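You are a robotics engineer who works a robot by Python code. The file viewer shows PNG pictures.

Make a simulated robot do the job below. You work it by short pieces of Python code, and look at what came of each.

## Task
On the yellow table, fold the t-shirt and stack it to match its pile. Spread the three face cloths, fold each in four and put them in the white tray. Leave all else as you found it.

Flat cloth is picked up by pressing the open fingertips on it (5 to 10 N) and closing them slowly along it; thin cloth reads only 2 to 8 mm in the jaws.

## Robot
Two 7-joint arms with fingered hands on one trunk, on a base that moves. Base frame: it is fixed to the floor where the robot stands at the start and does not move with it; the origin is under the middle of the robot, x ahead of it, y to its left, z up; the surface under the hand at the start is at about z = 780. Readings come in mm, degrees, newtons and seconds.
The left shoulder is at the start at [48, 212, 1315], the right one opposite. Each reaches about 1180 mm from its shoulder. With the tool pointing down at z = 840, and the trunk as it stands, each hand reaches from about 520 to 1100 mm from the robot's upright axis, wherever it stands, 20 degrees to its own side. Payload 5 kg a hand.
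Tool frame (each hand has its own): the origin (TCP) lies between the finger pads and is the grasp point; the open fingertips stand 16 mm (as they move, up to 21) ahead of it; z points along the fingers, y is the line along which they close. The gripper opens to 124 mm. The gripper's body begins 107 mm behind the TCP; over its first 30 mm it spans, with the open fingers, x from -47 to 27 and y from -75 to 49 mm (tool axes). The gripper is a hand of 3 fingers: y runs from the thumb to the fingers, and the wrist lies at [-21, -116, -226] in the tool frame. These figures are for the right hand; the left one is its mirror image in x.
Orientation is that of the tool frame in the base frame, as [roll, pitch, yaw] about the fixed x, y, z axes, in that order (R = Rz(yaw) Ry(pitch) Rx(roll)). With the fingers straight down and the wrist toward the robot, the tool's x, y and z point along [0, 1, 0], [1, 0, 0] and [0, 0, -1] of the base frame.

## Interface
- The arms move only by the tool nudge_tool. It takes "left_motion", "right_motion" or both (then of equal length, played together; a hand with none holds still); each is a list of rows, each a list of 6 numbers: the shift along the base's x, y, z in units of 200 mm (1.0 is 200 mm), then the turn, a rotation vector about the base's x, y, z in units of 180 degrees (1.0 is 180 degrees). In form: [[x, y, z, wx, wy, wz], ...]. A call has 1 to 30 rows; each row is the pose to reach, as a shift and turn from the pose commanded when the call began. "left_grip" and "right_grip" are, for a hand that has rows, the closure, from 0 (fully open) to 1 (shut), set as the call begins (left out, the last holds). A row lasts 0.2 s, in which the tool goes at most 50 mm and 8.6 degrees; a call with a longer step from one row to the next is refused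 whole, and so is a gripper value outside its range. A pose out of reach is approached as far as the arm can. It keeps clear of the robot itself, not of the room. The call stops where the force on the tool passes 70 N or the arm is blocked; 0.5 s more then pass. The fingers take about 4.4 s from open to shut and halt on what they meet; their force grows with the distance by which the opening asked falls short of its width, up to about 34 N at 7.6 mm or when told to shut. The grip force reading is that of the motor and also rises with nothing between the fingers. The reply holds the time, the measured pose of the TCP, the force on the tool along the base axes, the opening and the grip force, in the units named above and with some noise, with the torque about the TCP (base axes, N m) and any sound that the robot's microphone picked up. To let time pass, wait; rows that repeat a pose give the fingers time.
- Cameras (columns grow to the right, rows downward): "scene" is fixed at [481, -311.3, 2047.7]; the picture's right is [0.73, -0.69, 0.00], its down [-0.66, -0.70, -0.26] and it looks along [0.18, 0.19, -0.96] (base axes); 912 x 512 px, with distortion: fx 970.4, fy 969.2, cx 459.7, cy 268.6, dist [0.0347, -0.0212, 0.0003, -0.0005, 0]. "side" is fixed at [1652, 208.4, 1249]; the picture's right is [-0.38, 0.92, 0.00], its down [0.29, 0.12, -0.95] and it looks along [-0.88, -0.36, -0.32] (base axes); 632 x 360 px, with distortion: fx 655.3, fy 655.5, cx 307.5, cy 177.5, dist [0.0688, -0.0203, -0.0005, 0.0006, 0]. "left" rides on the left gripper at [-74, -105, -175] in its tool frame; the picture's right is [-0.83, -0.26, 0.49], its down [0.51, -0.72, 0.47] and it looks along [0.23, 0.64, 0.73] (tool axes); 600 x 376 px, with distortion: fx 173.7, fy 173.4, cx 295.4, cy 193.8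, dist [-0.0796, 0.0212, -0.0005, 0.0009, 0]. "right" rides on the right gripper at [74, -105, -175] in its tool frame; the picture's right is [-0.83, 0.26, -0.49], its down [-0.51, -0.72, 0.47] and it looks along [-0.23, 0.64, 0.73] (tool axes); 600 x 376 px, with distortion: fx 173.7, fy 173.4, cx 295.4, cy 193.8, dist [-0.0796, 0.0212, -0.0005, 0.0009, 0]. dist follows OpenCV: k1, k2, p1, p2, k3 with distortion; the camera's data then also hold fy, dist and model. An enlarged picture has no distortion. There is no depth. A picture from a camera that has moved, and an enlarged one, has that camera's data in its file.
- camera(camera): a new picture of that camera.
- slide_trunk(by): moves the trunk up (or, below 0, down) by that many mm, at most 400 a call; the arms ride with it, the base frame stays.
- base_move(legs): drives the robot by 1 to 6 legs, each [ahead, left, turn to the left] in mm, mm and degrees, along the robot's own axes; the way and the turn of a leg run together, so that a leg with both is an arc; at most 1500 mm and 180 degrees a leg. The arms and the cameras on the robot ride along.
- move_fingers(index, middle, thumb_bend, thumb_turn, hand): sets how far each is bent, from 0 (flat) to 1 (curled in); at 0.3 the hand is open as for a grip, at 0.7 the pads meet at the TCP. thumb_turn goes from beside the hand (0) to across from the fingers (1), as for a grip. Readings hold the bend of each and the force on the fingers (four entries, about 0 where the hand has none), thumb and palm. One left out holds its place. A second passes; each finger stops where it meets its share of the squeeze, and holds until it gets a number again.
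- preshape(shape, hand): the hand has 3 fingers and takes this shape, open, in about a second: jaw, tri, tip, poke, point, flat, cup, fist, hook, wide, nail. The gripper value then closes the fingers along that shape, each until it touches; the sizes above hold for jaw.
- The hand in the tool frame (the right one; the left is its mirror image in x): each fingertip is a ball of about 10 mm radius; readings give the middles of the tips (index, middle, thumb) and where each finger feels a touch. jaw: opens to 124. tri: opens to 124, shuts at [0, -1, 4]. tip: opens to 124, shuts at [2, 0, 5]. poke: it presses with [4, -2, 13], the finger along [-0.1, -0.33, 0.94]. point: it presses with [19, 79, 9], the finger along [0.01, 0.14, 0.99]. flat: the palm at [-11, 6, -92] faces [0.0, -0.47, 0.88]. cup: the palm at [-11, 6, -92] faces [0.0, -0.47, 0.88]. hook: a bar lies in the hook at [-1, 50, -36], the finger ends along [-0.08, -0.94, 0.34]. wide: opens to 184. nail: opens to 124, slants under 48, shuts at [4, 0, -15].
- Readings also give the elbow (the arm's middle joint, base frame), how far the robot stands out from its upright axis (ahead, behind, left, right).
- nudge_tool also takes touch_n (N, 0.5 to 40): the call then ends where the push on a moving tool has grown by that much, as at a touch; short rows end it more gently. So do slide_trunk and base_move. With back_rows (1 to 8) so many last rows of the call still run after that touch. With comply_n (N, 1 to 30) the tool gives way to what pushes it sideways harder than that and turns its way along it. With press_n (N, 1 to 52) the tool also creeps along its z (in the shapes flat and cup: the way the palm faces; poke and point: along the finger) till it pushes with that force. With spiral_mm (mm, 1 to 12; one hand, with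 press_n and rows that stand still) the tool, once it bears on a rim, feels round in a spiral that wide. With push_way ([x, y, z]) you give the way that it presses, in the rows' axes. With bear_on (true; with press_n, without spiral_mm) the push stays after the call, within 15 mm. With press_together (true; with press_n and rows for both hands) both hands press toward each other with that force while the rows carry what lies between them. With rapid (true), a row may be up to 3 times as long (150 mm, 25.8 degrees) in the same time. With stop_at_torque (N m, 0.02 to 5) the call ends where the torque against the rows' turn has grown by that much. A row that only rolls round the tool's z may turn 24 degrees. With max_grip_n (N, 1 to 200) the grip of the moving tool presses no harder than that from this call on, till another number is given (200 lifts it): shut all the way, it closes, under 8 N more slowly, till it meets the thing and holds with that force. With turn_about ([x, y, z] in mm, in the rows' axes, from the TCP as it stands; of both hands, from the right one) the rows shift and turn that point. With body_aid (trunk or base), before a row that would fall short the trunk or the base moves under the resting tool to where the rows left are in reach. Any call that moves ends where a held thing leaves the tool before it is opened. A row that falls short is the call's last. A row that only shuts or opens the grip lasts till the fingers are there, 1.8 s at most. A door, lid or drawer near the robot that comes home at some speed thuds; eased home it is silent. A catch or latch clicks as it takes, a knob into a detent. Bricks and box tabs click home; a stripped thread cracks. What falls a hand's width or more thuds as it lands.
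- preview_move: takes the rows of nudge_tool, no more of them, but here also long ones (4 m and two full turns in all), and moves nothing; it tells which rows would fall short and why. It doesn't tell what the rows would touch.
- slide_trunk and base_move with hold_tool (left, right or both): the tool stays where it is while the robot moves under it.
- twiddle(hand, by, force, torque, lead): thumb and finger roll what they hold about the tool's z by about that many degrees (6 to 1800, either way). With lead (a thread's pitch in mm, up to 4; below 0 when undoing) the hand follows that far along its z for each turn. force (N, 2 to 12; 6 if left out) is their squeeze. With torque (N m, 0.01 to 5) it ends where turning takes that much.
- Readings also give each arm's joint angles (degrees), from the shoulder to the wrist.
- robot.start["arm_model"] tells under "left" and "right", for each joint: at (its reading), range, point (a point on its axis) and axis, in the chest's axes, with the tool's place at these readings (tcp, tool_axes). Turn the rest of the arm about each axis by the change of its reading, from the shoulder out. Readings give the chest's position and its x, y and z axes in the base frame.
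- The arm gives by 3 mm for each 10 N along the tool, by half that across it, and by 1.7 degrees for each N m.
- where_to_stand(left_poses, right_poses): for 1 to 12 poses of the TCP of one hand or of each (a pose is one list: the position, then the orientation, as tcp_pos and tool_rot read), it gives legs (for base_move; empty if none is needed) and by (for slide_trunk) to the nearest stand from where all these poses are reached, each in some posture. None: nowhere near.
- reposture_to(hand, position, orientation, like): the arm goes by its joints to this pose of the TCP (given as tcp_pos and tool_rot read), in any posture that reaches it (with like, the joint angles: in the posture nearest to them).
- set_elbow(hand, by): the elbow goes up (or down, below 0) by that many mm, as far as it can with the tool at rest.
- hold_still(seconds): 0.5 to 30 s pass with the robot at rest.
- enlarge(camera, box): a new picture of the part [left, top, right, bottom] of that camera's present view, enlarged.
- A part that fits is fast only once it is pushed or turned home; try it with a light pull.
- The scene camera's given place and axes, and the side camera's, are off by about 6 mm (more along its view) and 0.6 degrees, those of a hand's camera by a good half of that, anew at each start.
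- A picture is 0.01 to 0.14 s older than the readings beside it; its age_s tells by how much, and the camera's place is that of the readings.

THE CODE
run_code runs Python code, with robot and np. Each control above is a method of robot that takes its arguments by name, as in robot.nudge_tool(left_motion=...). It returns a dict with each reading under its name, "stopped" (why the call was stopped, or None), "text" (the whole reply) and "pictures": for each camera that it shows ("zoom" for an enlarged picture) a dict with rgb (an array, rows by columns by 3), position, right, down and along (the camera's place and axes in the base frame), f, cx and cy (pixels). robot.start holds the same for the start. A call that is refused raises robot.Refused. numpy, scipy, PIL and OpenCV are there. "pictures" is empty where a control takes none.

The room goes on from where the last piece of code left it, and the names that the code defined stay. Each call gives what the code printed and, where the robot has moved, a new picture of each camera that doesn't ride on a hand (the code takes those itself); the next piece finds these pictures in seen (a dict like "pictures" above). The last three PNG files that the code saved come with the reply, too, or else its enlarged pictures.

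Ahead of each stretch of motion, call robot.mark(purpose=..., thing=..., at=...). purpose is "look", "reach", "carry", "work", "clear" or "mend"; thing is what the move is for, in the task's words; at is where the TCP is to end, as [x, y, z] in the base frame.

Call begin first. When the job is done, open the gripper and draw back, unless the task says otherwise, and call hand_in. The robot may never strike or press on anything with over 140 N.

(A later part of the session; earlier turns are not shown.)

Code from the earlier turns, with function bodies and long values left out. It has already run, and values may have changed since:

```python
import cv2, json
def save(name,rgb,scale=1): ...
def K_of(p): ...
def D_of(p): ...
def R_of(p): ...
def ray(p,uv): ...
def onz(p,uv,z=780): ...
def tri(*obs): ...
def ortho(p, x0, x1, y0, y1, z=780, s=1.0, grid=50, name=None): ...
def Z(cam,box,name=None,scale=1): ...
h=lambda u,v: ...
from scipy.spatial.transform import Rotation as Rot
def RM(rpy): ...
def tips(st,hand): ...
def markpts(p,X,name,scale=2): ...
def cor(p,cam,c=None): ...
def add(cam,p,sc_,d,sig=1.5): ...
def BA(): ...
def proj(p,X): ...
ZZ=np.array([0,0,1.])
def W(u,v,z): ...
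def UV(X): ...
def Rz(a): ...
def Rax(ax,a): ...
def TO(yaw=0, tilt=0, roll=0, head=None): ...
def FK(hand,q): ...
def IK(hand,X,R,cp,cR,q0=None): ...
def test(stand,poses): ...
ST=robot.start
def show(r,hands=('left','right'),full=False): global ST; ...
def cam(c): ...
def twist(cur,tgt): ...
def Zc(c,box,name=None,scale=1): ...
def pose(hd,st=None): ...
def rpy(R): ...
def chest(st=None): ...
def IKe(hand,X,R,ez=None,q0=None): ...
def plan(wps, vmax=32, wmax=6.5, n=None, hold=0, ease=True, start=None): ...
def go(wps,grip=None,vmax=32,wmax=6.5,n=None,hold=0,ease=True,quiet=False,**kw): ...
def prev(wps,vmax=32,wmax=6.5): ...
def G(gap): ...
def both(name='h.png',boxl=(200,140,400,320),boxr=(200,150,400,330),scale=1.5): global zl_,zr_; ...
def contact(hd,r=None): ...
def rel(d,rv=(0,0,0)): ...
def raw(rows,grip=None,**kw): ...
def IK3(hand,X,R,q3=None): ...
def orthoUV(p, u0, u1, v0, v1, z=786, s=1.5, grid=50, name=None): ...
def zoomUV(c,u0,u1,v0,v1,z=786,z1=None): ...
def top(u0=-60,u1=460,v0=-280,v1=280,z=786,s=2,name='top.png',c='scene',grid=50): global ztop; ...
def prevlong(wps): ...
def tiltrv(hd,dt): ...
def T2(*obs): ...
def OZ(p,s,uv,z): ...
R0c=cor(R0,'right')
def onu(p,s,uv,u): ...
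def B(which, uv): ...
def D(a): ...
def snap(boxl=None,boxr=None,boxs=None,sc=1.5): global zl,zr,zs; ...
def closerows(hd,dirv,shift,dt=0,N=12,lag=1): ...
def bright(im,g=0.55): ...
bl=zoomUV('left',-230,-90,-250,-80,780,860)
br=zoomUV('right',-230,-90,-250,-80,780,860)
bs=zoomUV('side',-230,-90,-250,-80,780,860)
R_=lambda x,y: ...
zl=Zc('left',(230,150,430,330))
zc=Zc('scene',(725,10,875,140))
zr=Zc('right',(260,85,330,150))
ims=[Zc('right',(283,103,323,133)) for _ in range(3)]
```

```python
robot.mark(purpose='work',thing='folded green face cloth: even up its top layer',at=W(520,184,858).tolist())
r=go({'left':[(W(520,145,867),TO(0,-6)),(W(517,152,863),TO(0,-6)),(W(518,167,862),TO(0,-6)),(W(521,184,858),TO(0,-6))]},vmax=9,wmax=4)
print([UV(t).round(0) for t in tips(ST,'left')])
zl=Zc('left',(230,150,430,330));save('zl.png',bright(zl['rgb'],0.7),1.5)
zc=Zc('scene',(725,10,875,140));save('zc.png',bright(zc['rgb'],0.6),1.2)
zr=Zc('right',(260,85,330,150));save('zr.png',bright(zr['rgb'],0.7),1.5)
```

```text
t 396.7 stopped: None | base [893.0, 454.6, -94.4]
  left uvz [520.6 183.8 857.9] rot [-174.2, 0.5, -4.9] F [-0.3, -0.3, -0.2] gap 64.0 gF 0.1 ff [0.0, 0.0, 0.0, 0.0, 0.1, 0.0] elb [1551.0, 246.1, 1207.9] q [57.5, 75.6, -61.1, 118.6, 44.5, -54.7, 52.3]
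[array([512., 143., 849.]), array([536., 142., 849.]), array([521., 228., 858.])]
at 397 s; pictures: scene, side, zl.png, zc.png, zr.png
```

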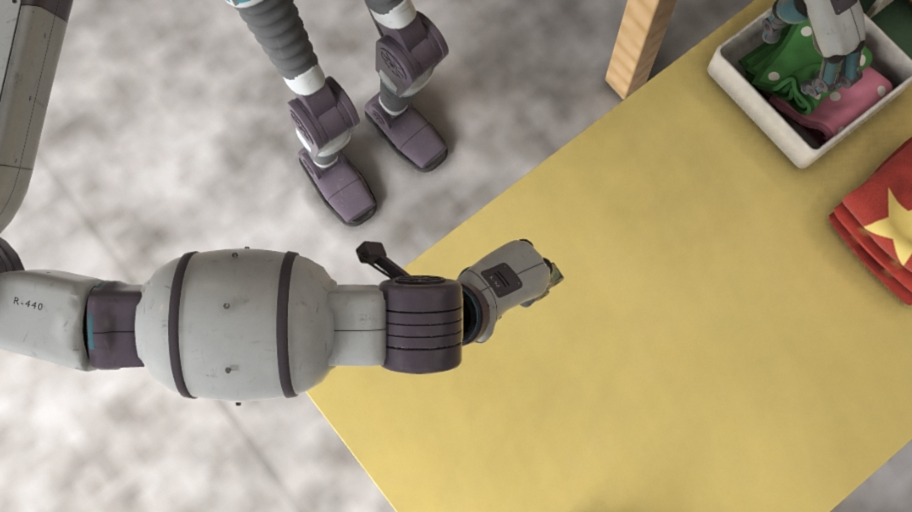

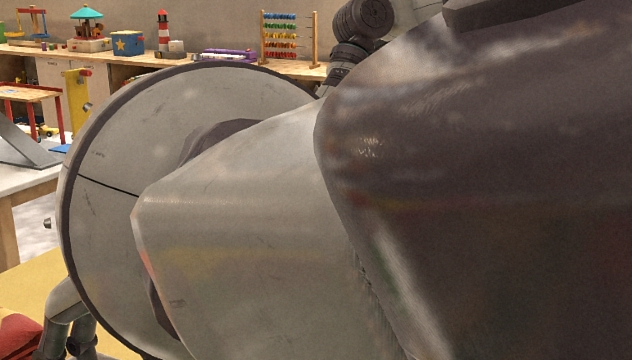

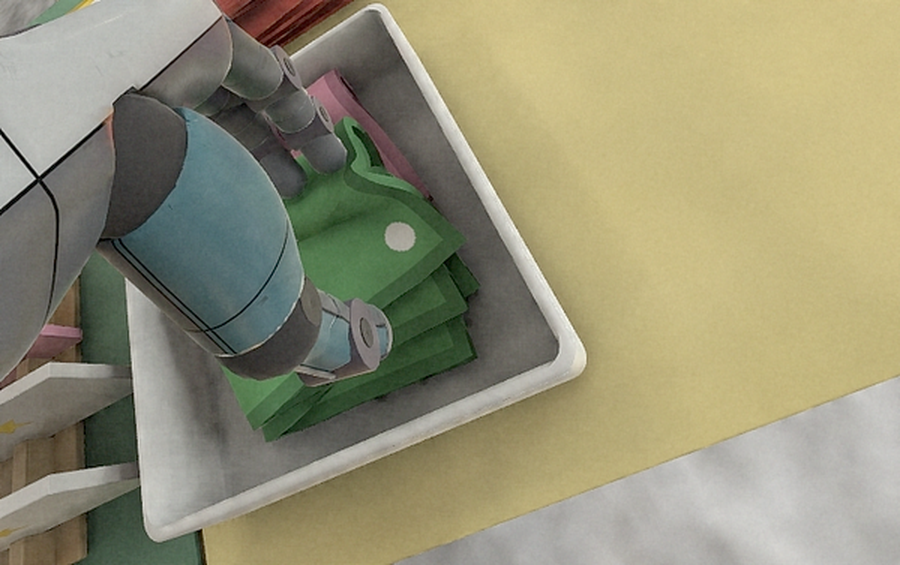

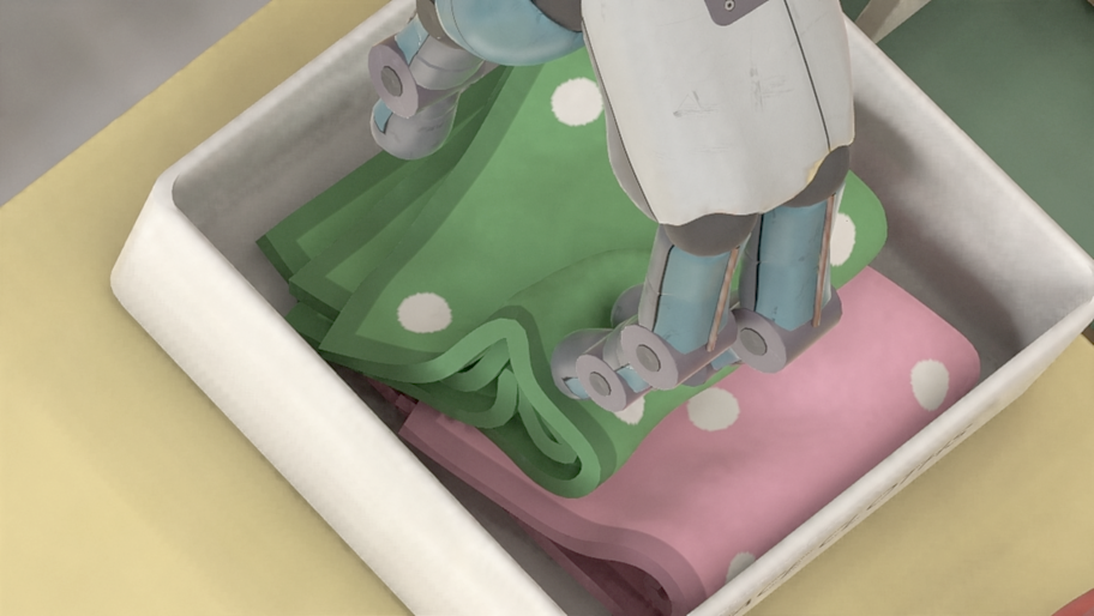

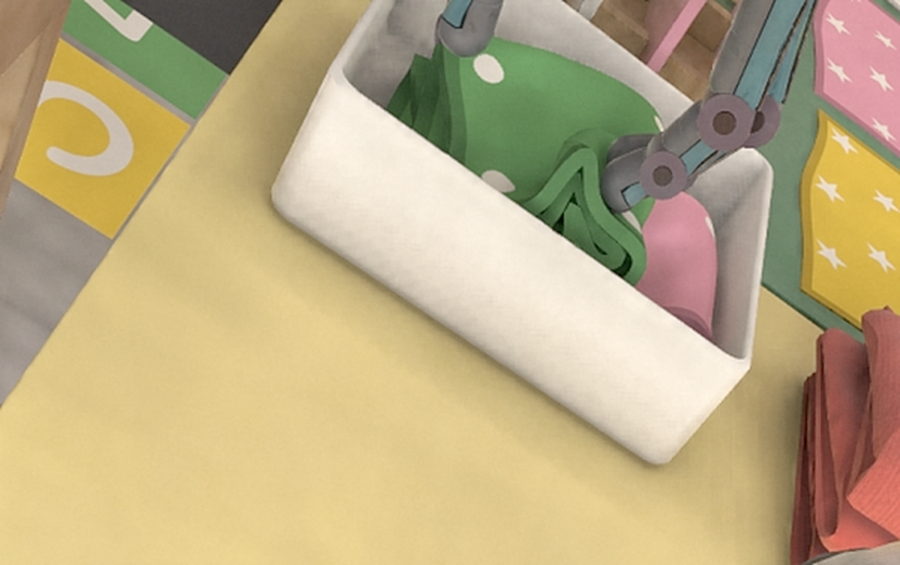

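```python
Fb=W(520.6,142,848.5)
def byfinger(gap,tilt,F=Fb):
    R=TO(0,tilt);return (F-R@np.array([0,gap/2+10,4.5]),R)
def rowsfrom(hd,ps):
    X0,R0_=pose(hd);return [rel(x-X0,Rot.from_matrix(r@R0_.T).as_rotvec(degrees=True)) for x,r in ps]
gaps=[62,56,50,45,39,33,28,26,26,26,26,26];tl=[-6,-6,-5,-4,-2,0,3,8,13,17,19,19]
r=raw({'left':rowsfrom('left',[byfinger(g,t) for g,t in zip(gaps,tl)])},grip={'left':G(26)})
print([UV(t).round(0) for t in tips(ST,'left')],contact('left'))
zl=Zc('left',(230,150,430,330));save('zl.png',bright(zl['rgb'],0.7),1.5)
zc=Zc('scene',(725,10,875,140));save('zc.png',bright(zc['rgb'],0.6),1.2)
zr=Zc('right',(260,85,330,150));save('zr.png',bright(zr['rgb'],0.7),1.5)
```

```text
t 399.4 stopped: None | base [893.0, 454.6, -94.4]
  left uvz [520.  165.5 844.9] rot [161.1, -0.2, -4.8] F [0.0, 0.2, -0.1] gap 27.2 gF 0.0 ff [0.1, 0.0, 0.0, 0.0, 0.0, 0.0] elb [1558.0, 283.0, 1198.0] q [41.5, 77.4, -57.0, 121.8, -2.1, -42.0, 84.4]
[array([513., 143., 848.]), array([536., 143., 848.]), array([520., 187., 834.])] None
at 399 s; pictures: scene, side, zl.png, zc.png, zr.png
```

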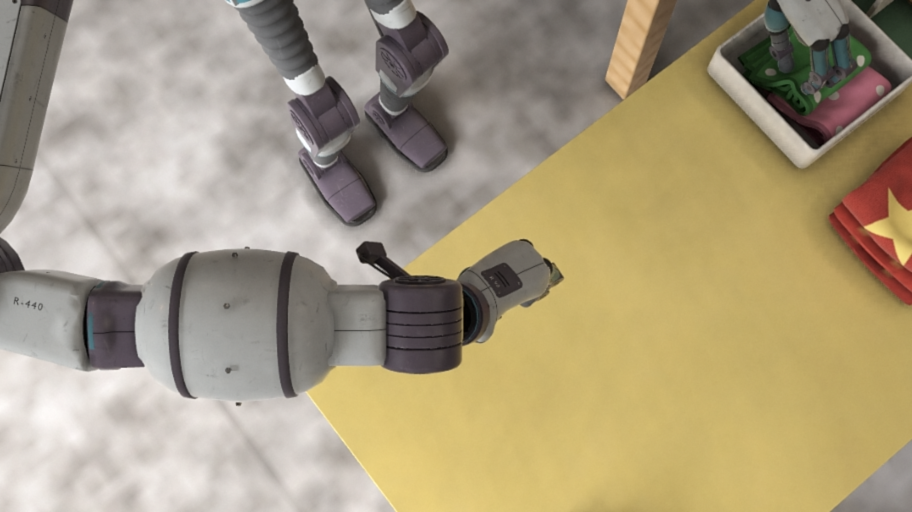

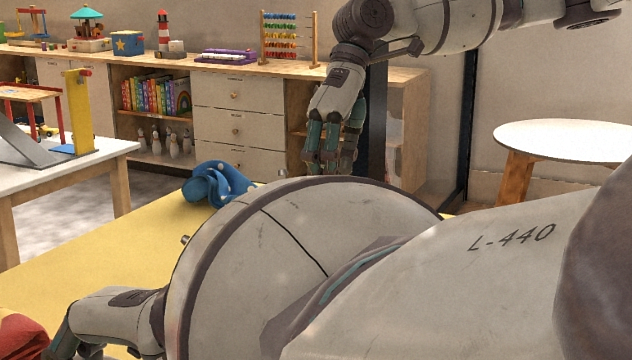

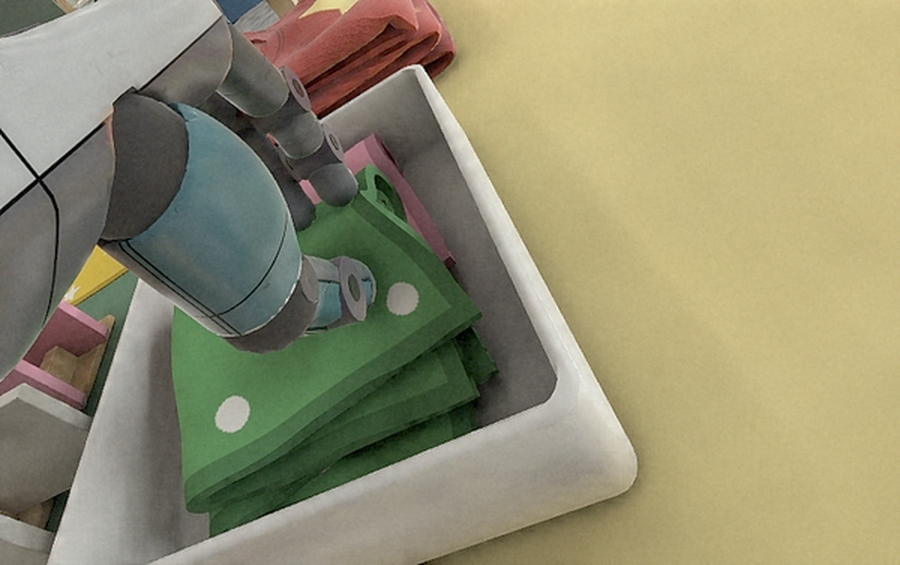

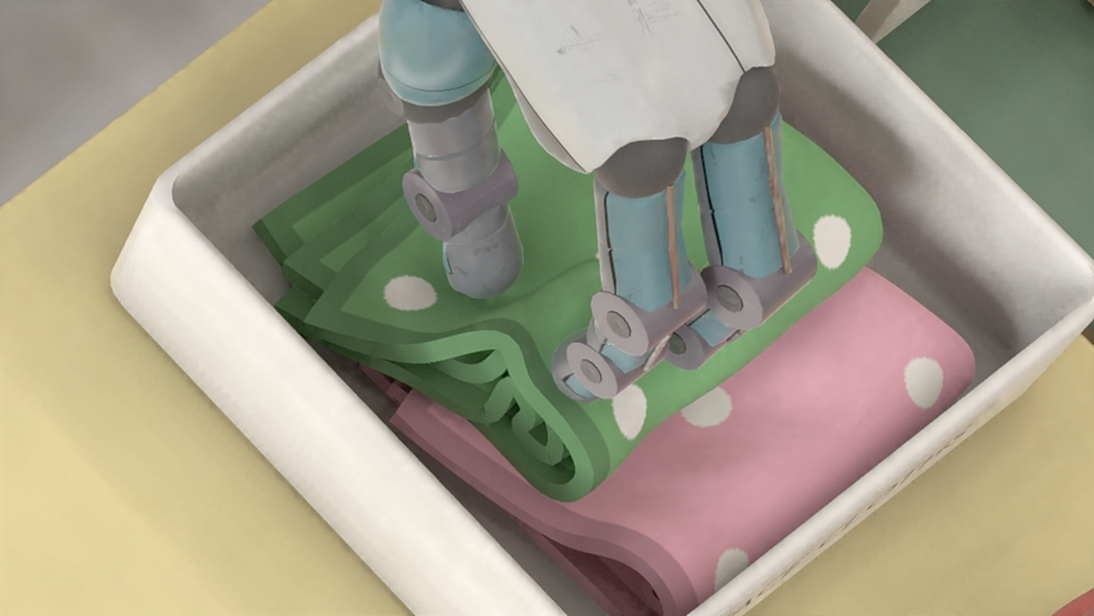

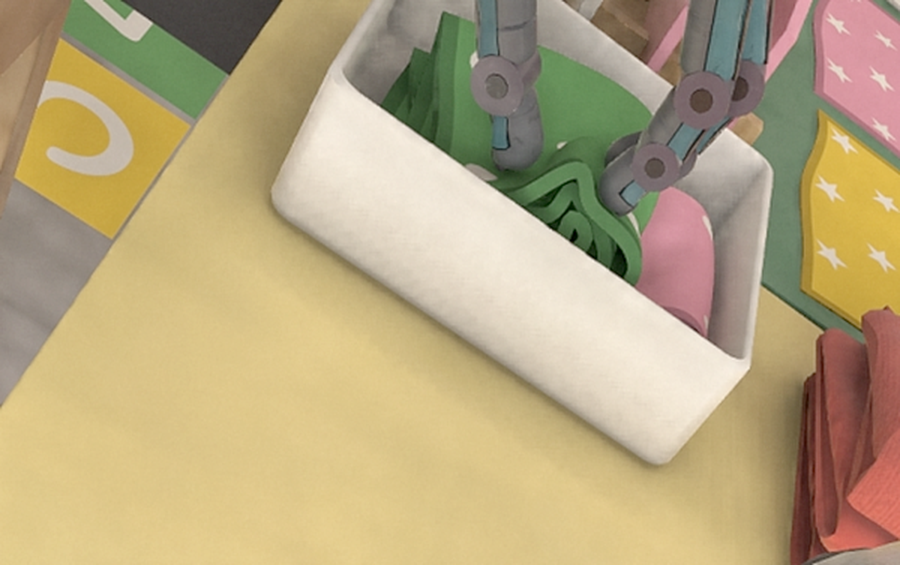

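```python
Fb2=W(520.6,142,843.5)
r=raw({'left':rowsfrom('left',[byfinger(27,19,Fb-2.5*ZZ),byfinger(27,19,Fb2)])})
print([UV(t).round(0) for t in tips(ST,'left')],r['left_force'])
gaps=[31,36,41,46,48,48];tl=[19,19,19,19,19,19]
r=raw({'left':rowsfrom('left',[byfinger(g,t,Fb2) for g,t in zip(gaps,tl)])},grip={'left':G(48)})
print([UV(t).round(0) for t in tips(ST,'left')],contact('left'))
zl=Zc('left',(230,150,430,330));save('zl.png',bright(zl['rgb'],0.7),1.5)
zc=Zc('scene',(725,10,875,140));save('zc.png',bright(zc['rgb'],0.6),1.2)
zr=Zc('right',(260,85,330,150));save('zr.png',bright(zr['rgb'],0.7),1.5)
```

```text
t 400.3 stopped: None | base [893.0, 454.6, -94.4]
  left uvz [521.5 165.4 840.5] rot [161.1, -0.2, -4.7] F [-0.1, 0.0, 0.7] gap 26.4 gF 0.0 ff [0.0, 0.0, 0.0, 0.0, 0.0, 0.0] elb [1558.1, 283.1, 1196.1] q [41.1, 77.1, -57.0, 121.3, -2.7, -41.7, 84.7]
[array([513., 142., 843.]), array([537., 143., 844.]), array([521., 187., 828.])] [-0.1, 0.0, 0.7]
t 402.0 stopped: None | base [893.0, 454.6, -94.4]
  left uvz [520.6 175.7 836.9] rot [161.0, 0.2, -5.1] F [0.0, 0.2, 0.3] gap 35.6 gF 2.4 ff [0.0, 0.1, 0.1, 0.0, 0.0, 0.0] elb [1560.0, 288.0, 1200.1] q [39.7, 77.9, -56.9, 122.0, -4.5, -41.3, 86.6]
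[array([512., 153., 840.]), array([537., 149., 841.]), array([519., 199., 826.])] None
at 402 s; pictures: scene, side, zl.png, zc.png, zr.png
```

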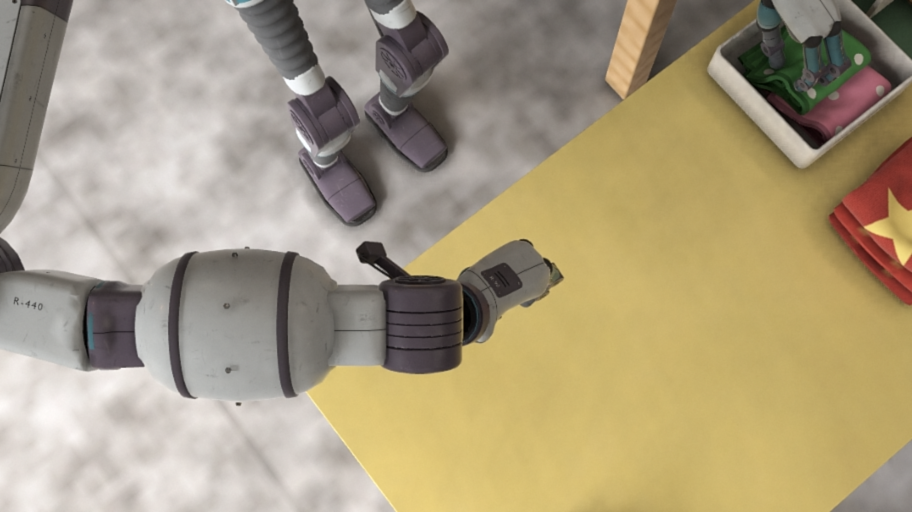

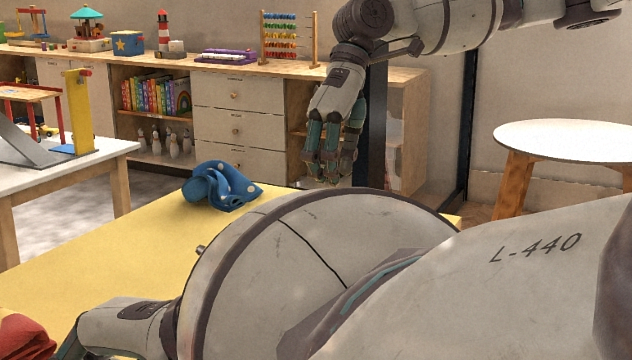

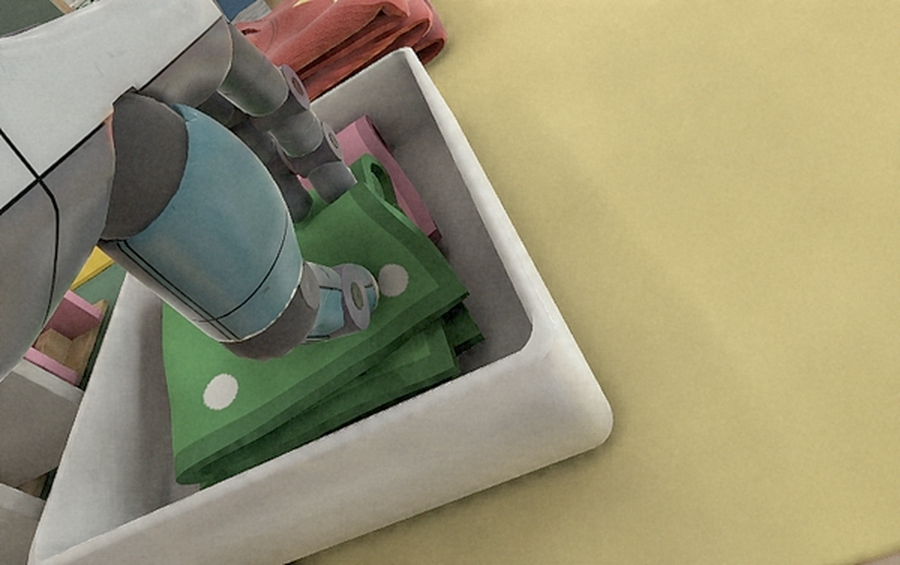

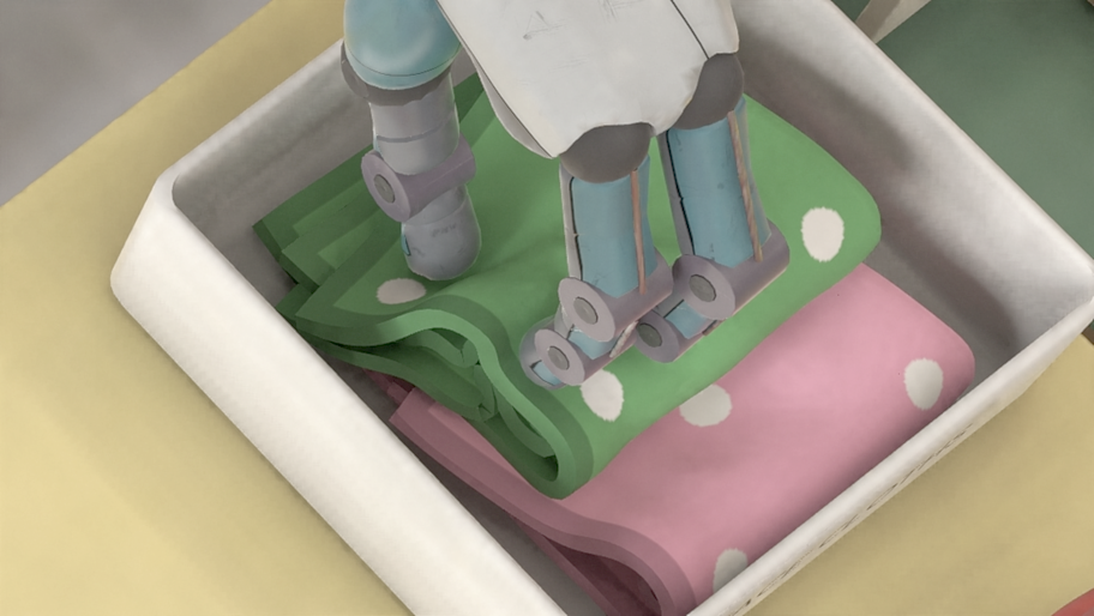

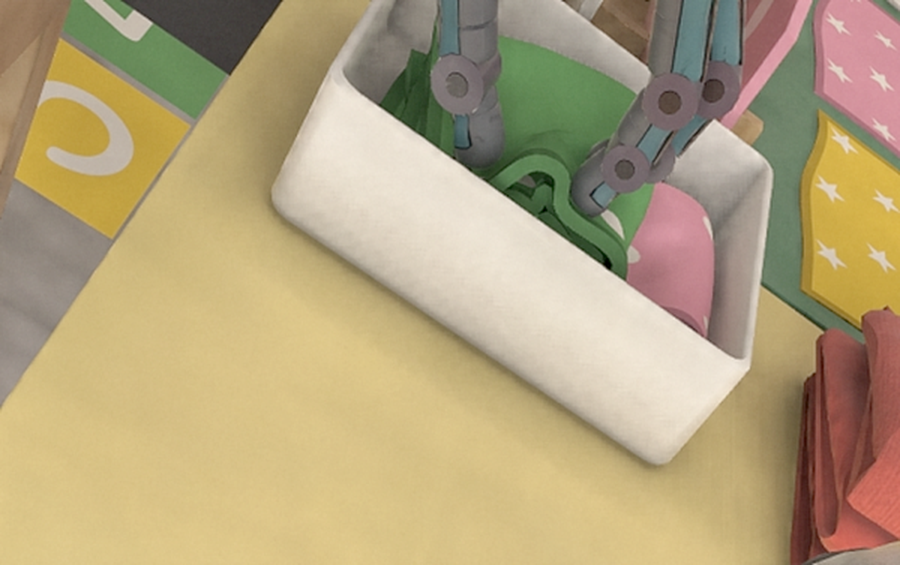

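```python
robot.mark(purpose='clear',thing='folded green face cloth in the tray',at=W(505,165,925).tolist())
r=go({'left':[(W(520,177,865),TO(0,14)),(W(505,165,925),TO(-6,4))]},vmax=18,hold=1)
zl=Zc('left',(230,150,430,330));save('zl.png',bright(zl['rgb'],0.7),1.5)
zc=Zc('scene',(725,10,875,140));save('zc.png',bright(zc['rgb'],0.6),1.2)
zr=Zc('right',(260,85,330,150));save('zr.png',bright(zr['rgb'],0.7),1.5)
```

```text
t 404.2 stopped: None | base [893.0, 454.6, -94.4]
  left uvz [504.9 165.3 924.9] rot [175.8, 0.0, -10.9] F [-0.1, 0.1, -0.3] gap 44.8 gF 0.0 ff [0.0, 0.1, 0.0, 0.0, 0.0, 0.0] elb [1559.9, 260.9, 1233.0] q [58.5, 79.0, -58.4, 123.8, 40.5, -49.3, 51.8]
at 404 s; pictures: scene, side, zl.png, zc.png, zr.png
```

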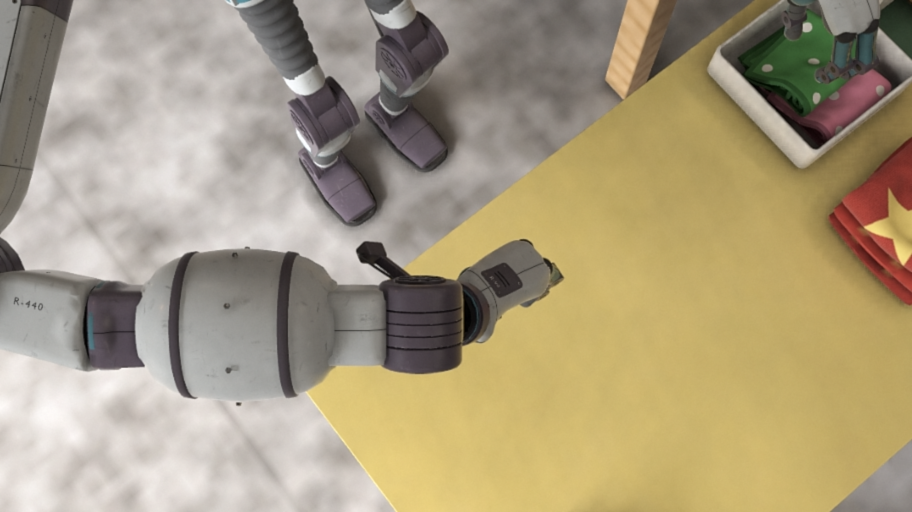

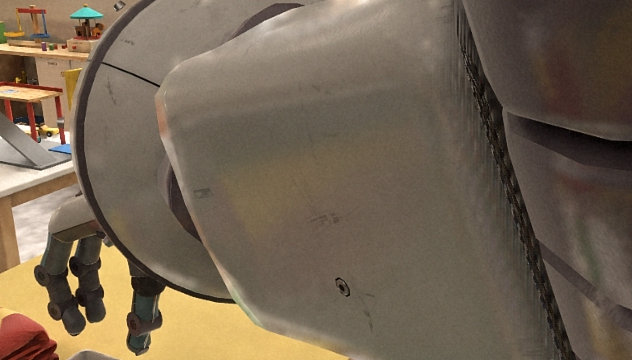

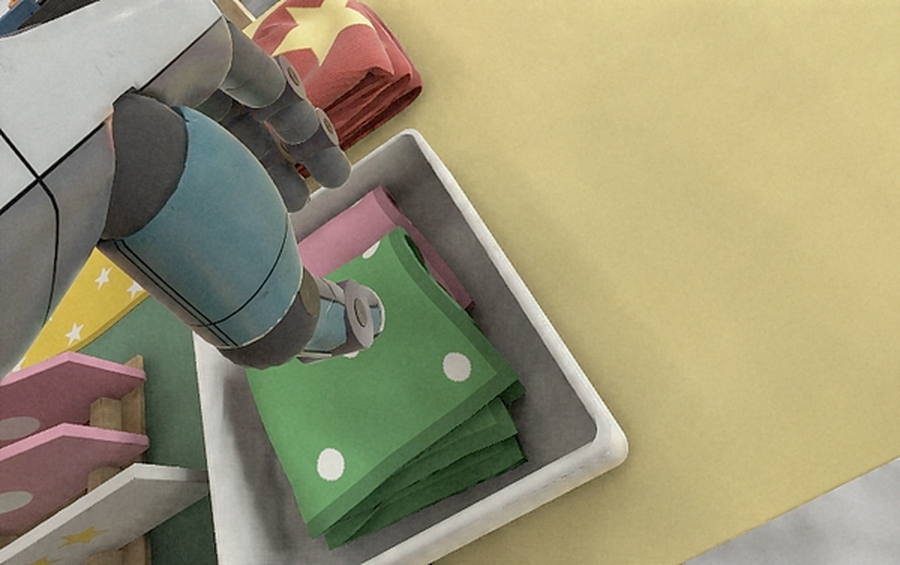

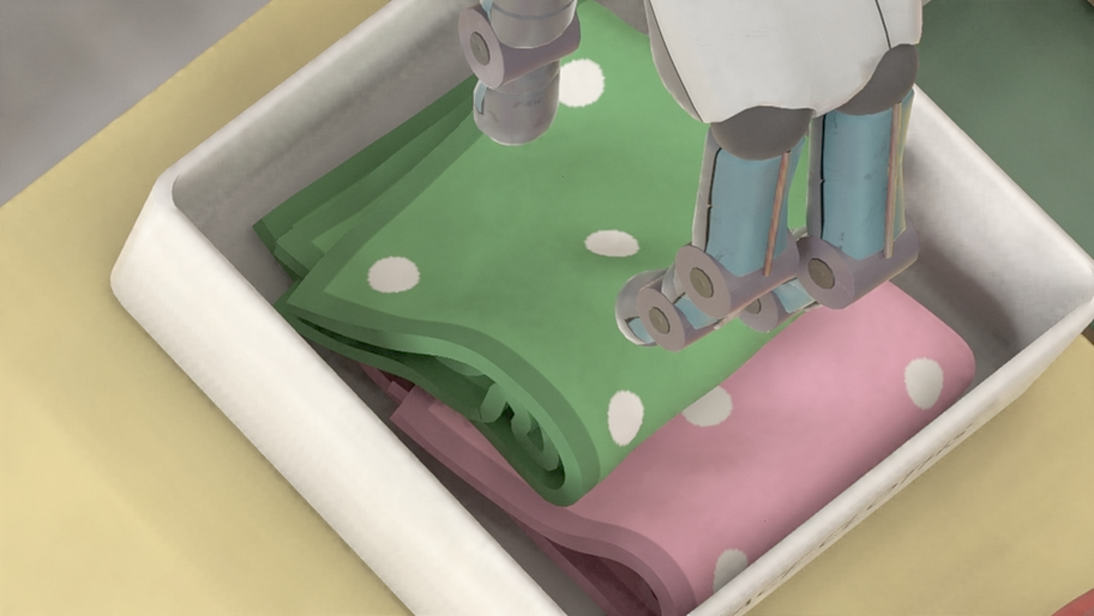

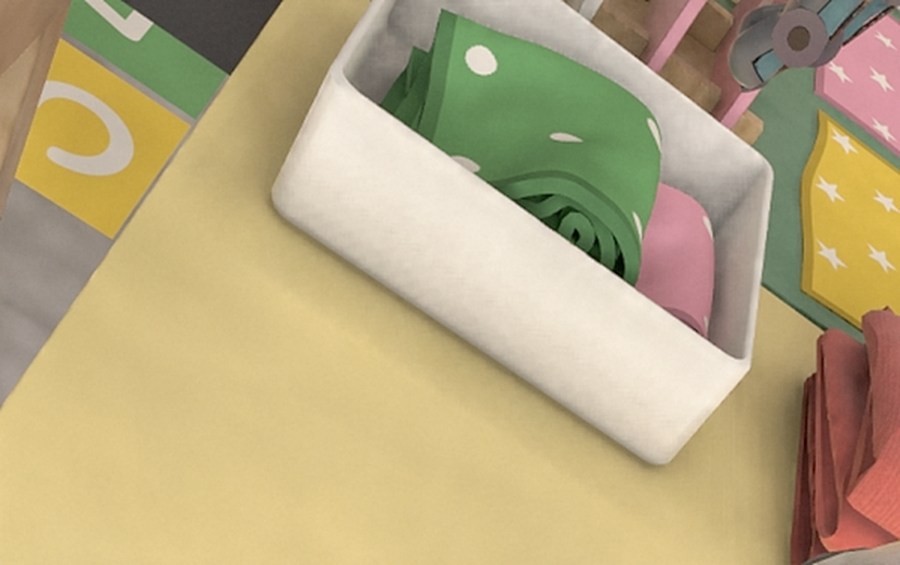

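```python
for nm,a,b in [('top',(287,302),(522,383)),('2nd',(275,243),(517,434)),('3rd',(274,305),(524,394)),('low',(253,226),(527,461)),('spine -u',(575,505),(398,227)),('dot corner',(393,274),(456,367))]:
    print(nm,T2((zc,1.2,a),(zl,1.5,b)))
print('dot c',T2((zc,1.2,(611,243)),(zr,1.5,(565,138))),'tube',T2((zl,1.5,(312,538)),(zr,1.5,(441,10))))
print('B tip',T2((br,1.6,(334,509)),(bl,1.6,(467,78))))
print('B dot1',T2((br,1.6,(347,305)),(bs,1.6,(748,357))))
print('B dot2',T2((br,1.6,(450,380)),(R0c,2,(431,612))))
print('arch',T2((br,1.6,(398,391)),(R0c,2,(432,620))))
print('flat hem',OZ(br,1.6,(284,300),788),OZ(br,1.6,(297,420),788))
im=cv2.resize(np.ascontiguousarray(R0c['rgb'][235:335,170:280]),None,fx=8,fy=8,interpolation=cv2.INTER_CUBIC);save('a.png',bright(im,0.7))
b2=zoomUV('right',-240,-80,-250,-80,780,860);save('b.png',bright(b2['rgb'],0.9),1.6)
```

```text
top (array([483., 221., 806.]), [0.8, 0.8])
2nd (array([498., 238., 799.]), [0.2, 0.2])
3rd (array([485., 224., 796.]), [0.3, 0.3])
low (array([502., 248., 790.]), [0.2, 0.2])
spine -u (array([496., 117., 824.]), [2.4, 2.4])
dot corner (array([505., 204., 822.]), [0.4, 0.4])
dot c (array([552., 170., 838.]), [1.2, 1.2]) tube (array([607., 239., 829.]), [0.6, 0.6])
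B tip (array([-224., -127.,  788.]), [2.5, 2.5])
B dot1 (array([-169., -107.,  804.]), [0.6, 0.6])
B dot2 (array([-186., -159.,  810.]), [2.3, 2.3])
arch (array([-190., -167.,  786.]), [2.2, 2.2])
flat hem [-170.  -97.  788.] [-201. -104.  788.]
at 404 s; pictures: a.png, b.png
```

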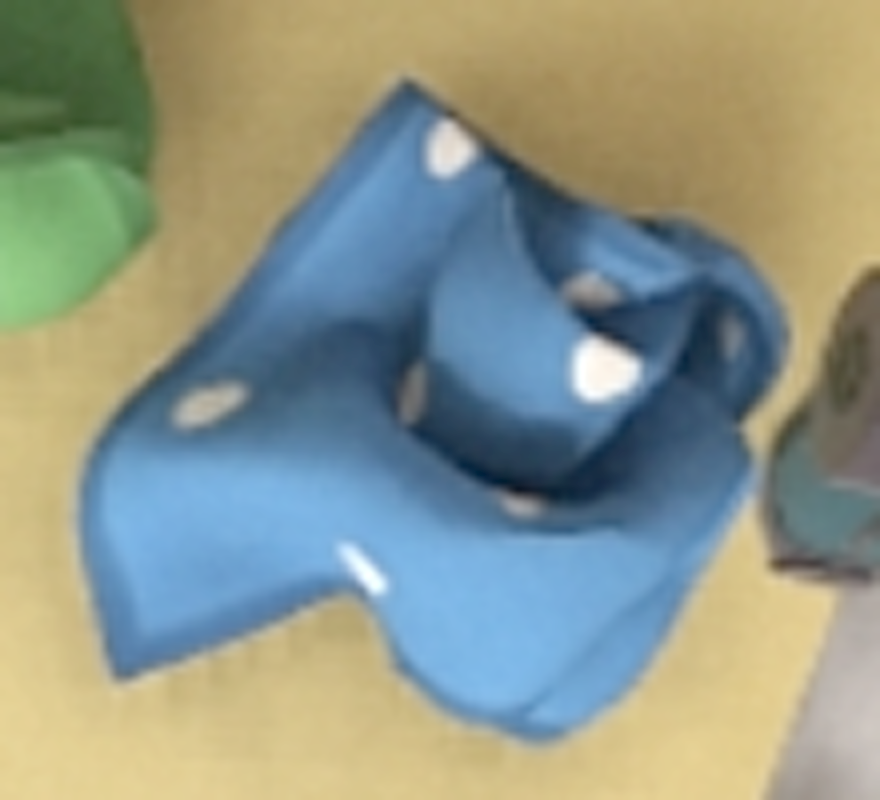

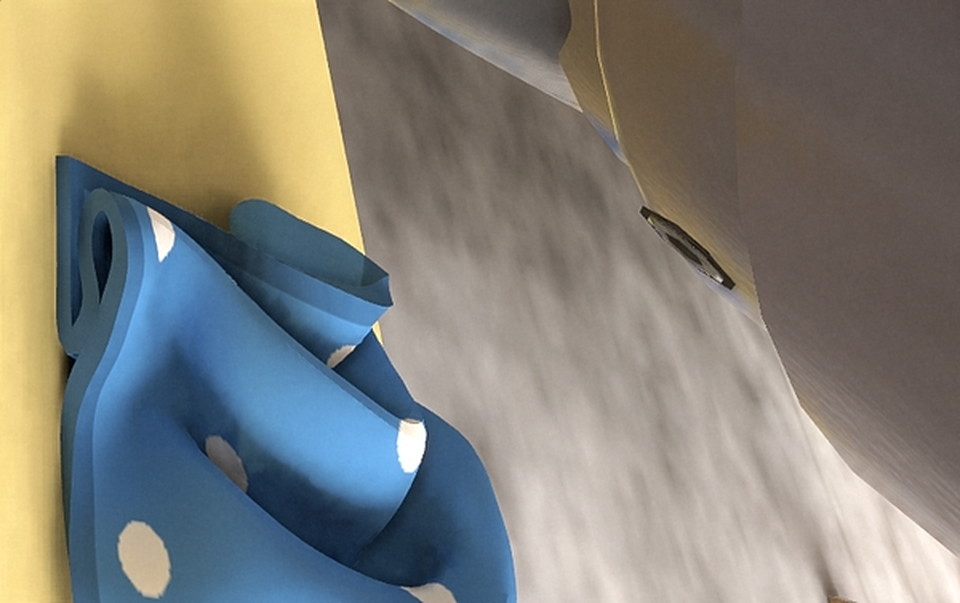

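```python
Rb=TO(-46,-1);Xb=W(-193,-137,872)
IK3('right',Xb,Rb);IK3('right',W(-193,-137,799),Rb)
IK3('left',W(370,10,955),TO(-5,0,-45))
wp={'right':[(W(-90,40,945),TO(25,0)),(W(-175,-110,915),TO(-35,0)),(Xb,Rb)],
    'left':[(W(450,110,960),TO(-6,2,-16)),(W(385,25,962),TO(-5,0,-40)),(W(375,15,960),TO(-5,0,-45))]}
rows=plan(wp,26,6.8);print(len(rows['left']),robot.preview_move(left_motion=rows['left'],right_motion=rows['right'])['text'])
```

```text
right err 0.0 q [ 84.  37. -73.  71.  35. -79.  84.] elbow [-334.  344. 1152.] bulge [-214.  119. 1122.] wrist [-127.  -44. 1099.]
right err 0.0 q [ 80.  34. -73.  65.  32. -73.  85.] elbow [-314.  347. 1119.] bulge [-206.  120. 1065.] wrist [-127.  -44. 1026.]
left  err 0.0 q [ 67.  59. -58.  94.  97. -35.  25.] elbow [ 743.  508. 1146.] bulge [ 633.  277. 1119.] wrist [ 554.  110. 1099.]
22 every row is in reach
left fingertips at the last pose, as now bent (base frame): [[1057.0, -349.0, 962.0], [1074.0, -351.0, 945.0], [1076.0, -282.0, 957.0]]
right fingertips at the last pose, as now bent (base frame): [[480.0, -442.0, 867.0], [464.0, -423.0, 866.0], [514.0, -403.0, 869.0]]
at 404 s; pictures: scene, side
```

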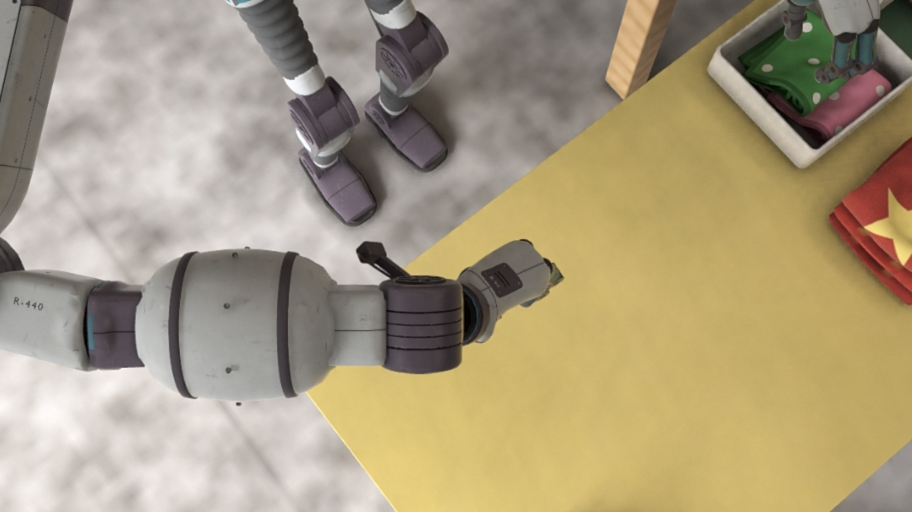

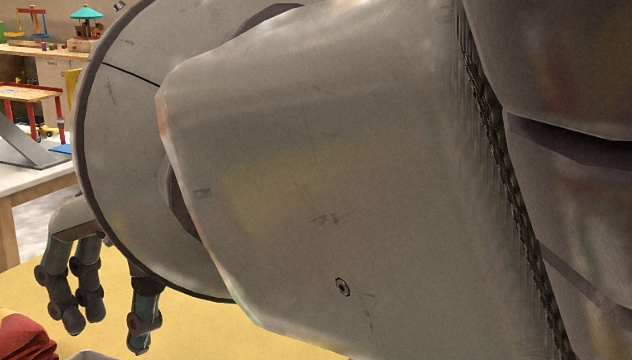

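```python
robot.mark(purpose='reach',thing='blue face cloth: free corner',at=W(-193,-137,800).tolist())
r=go(wp,grip={'right':G(40),'left':G(36)},vmax=26,wmax=6.8,hold=1)
print([UV(t).round(0) for t in tips(ST,'right')])
zr=Zc('right',(190,160,380,330));save('zr.png',bright(zr['rgb'],0.8),1.7)
orthoUV(zr,-270,-100,-240,-70,788,4,20,'top.png')
zl=zoomUV('left',-240,-80,-250,-80,780,880);save('zl.png',bright(zl['rgb'],0.7),1.4)
```

```text
t 409.4 stopped: None | base [893.0, 454.6, -94.4]
  right uvz [-193.5 -136.9  872.1] rot [-178.9, -0.3, -50.9] F [-0.2, -0.2, 0.4] gap 39.6 gF 0.0 ff [0.1, 0.0, 0.0, 0.1, 0.0, 0.1] elb [397.8, 77.1, 1135.9] q [81.0, 36.4, -67.6, 71.2, 31.8, -80.1, 81.7]
  left uvz [375.1  14.7 959.7] rot [-179.9, 45.1, -10.0] F [-0.5, 0.0, -0.6] gap 36.4 gF 0.1 ff [0.1, 0.1, 0.1, 0.1, 0.0, 0.0] elb [1480.0, 153.1, 1128.9] q [62.3, 58.2, -51.3, 95.0, 94.5, -38.0, 25.3]
[array([-209., -164.,  866.]), array([-225., -145.,  867.]), array([-172., -116.,  870.])]
at 409 s; pictures: scene, side, zr.png, top.png, zl.png
```

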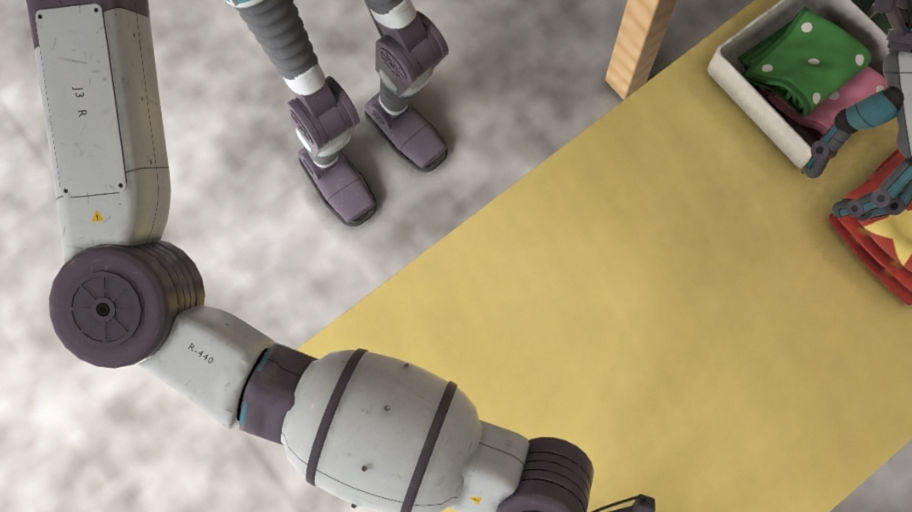

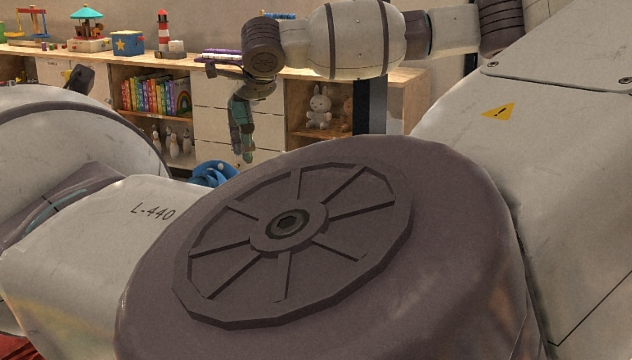

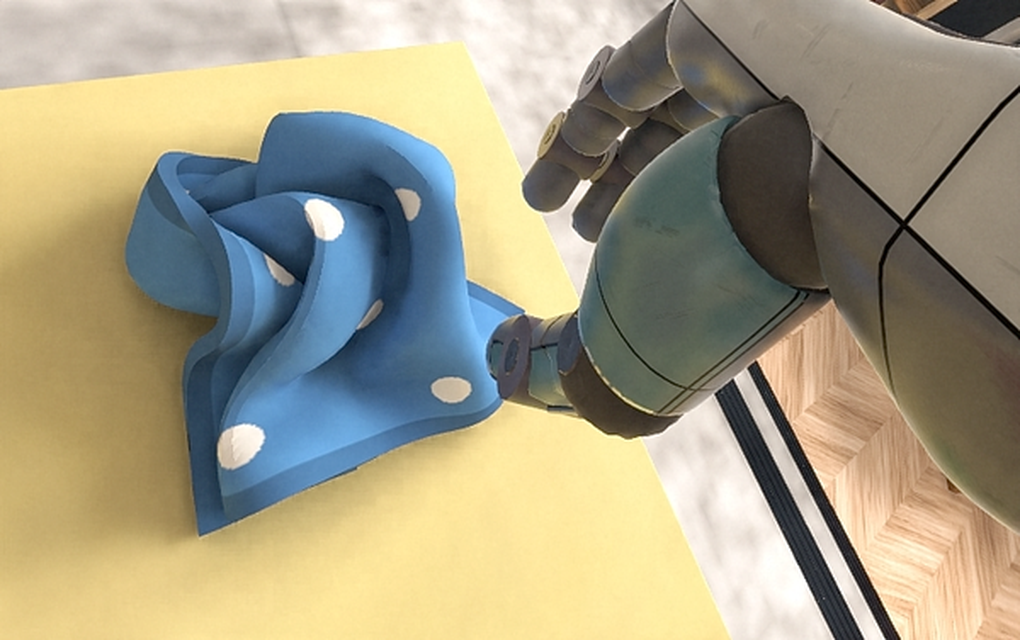

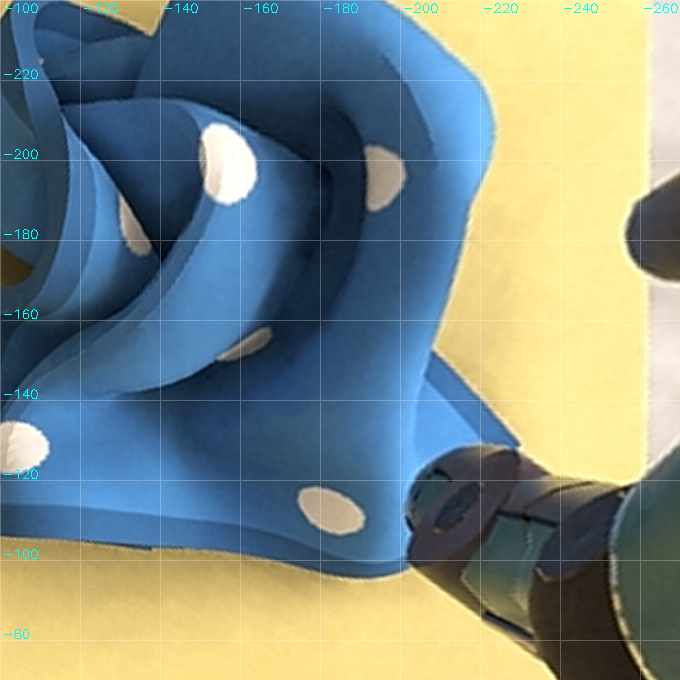

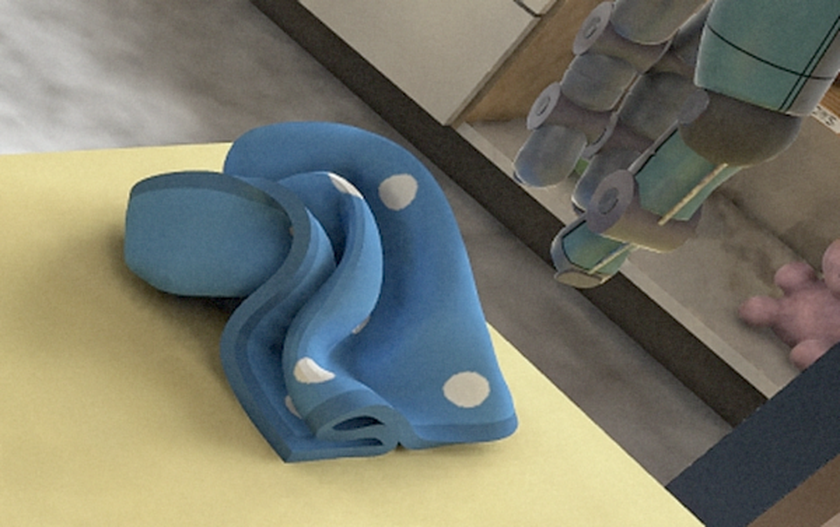

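```python
r=go({'right':[(W(-201,-140,835),Rb),(W(-201,-140,808),Rb)]},vmax=16)
r=raw({'right':[rel(-4*ZZ),rel(-8*ZZ),rel(-8*ZZ),rel(-8*ZZ),rel(-8*ZZ)]},press_n=7)
print(contact('right'),[UV(t).round(0) for t in tips(ST,'right')],r['right_finger forces'])
zr=Zc('right',(210,170,360,300));save('zr.png',bright(zr['rgb'],0.8),1.7)
zl=zoomUV('left',-240,-80,-250,-80,780,880);save('zl.png',bright(zl['rgb'],0.7),1.4)
```

```text
t 411.1 stopped: None | base [893.0, 454.6, -94.4]
  right uvz [-200.6 -140.1  808. ] rot [-179.0, 0.1, -51.0] F [-0.1, 0.1, 0.5] gap 39.6 gF 0.0 ff [0.0, 0.0, 0.1, 0.1, 0.0, 0.0] elb [415.0, 77.1, 1112.9] q [78.3, 34.1, -68.8, 65.3, 29.9, -74.5, 82.3]
t 412.4 stopped: None | base [893.0, 454.6, -94.4]
  right uvz [-199.5 -140.7  796.8] rot [-178.8, -0.2, -50.9] F [-0.5, 0.5, 8.4] gap 40.8 gF 0.0 ff [0.6, 0.1, 0.0, 0.0, 0.1, 0.1] elb [420.1, 76.3, 1107.0] q [77.7, 33.5, -68.6, 63.9, 29.5, -73.2, 82.2]
[27. 23.] [array([-215., -167.,  791.]), array([-231., -149.,  791.]), array([-178., -119.,  794.])] [0.6, 0.1, 0.0, 0.0, 0.1, 0.1]
at 412 s; pictures: scene, side, zr.png, zl.png
```

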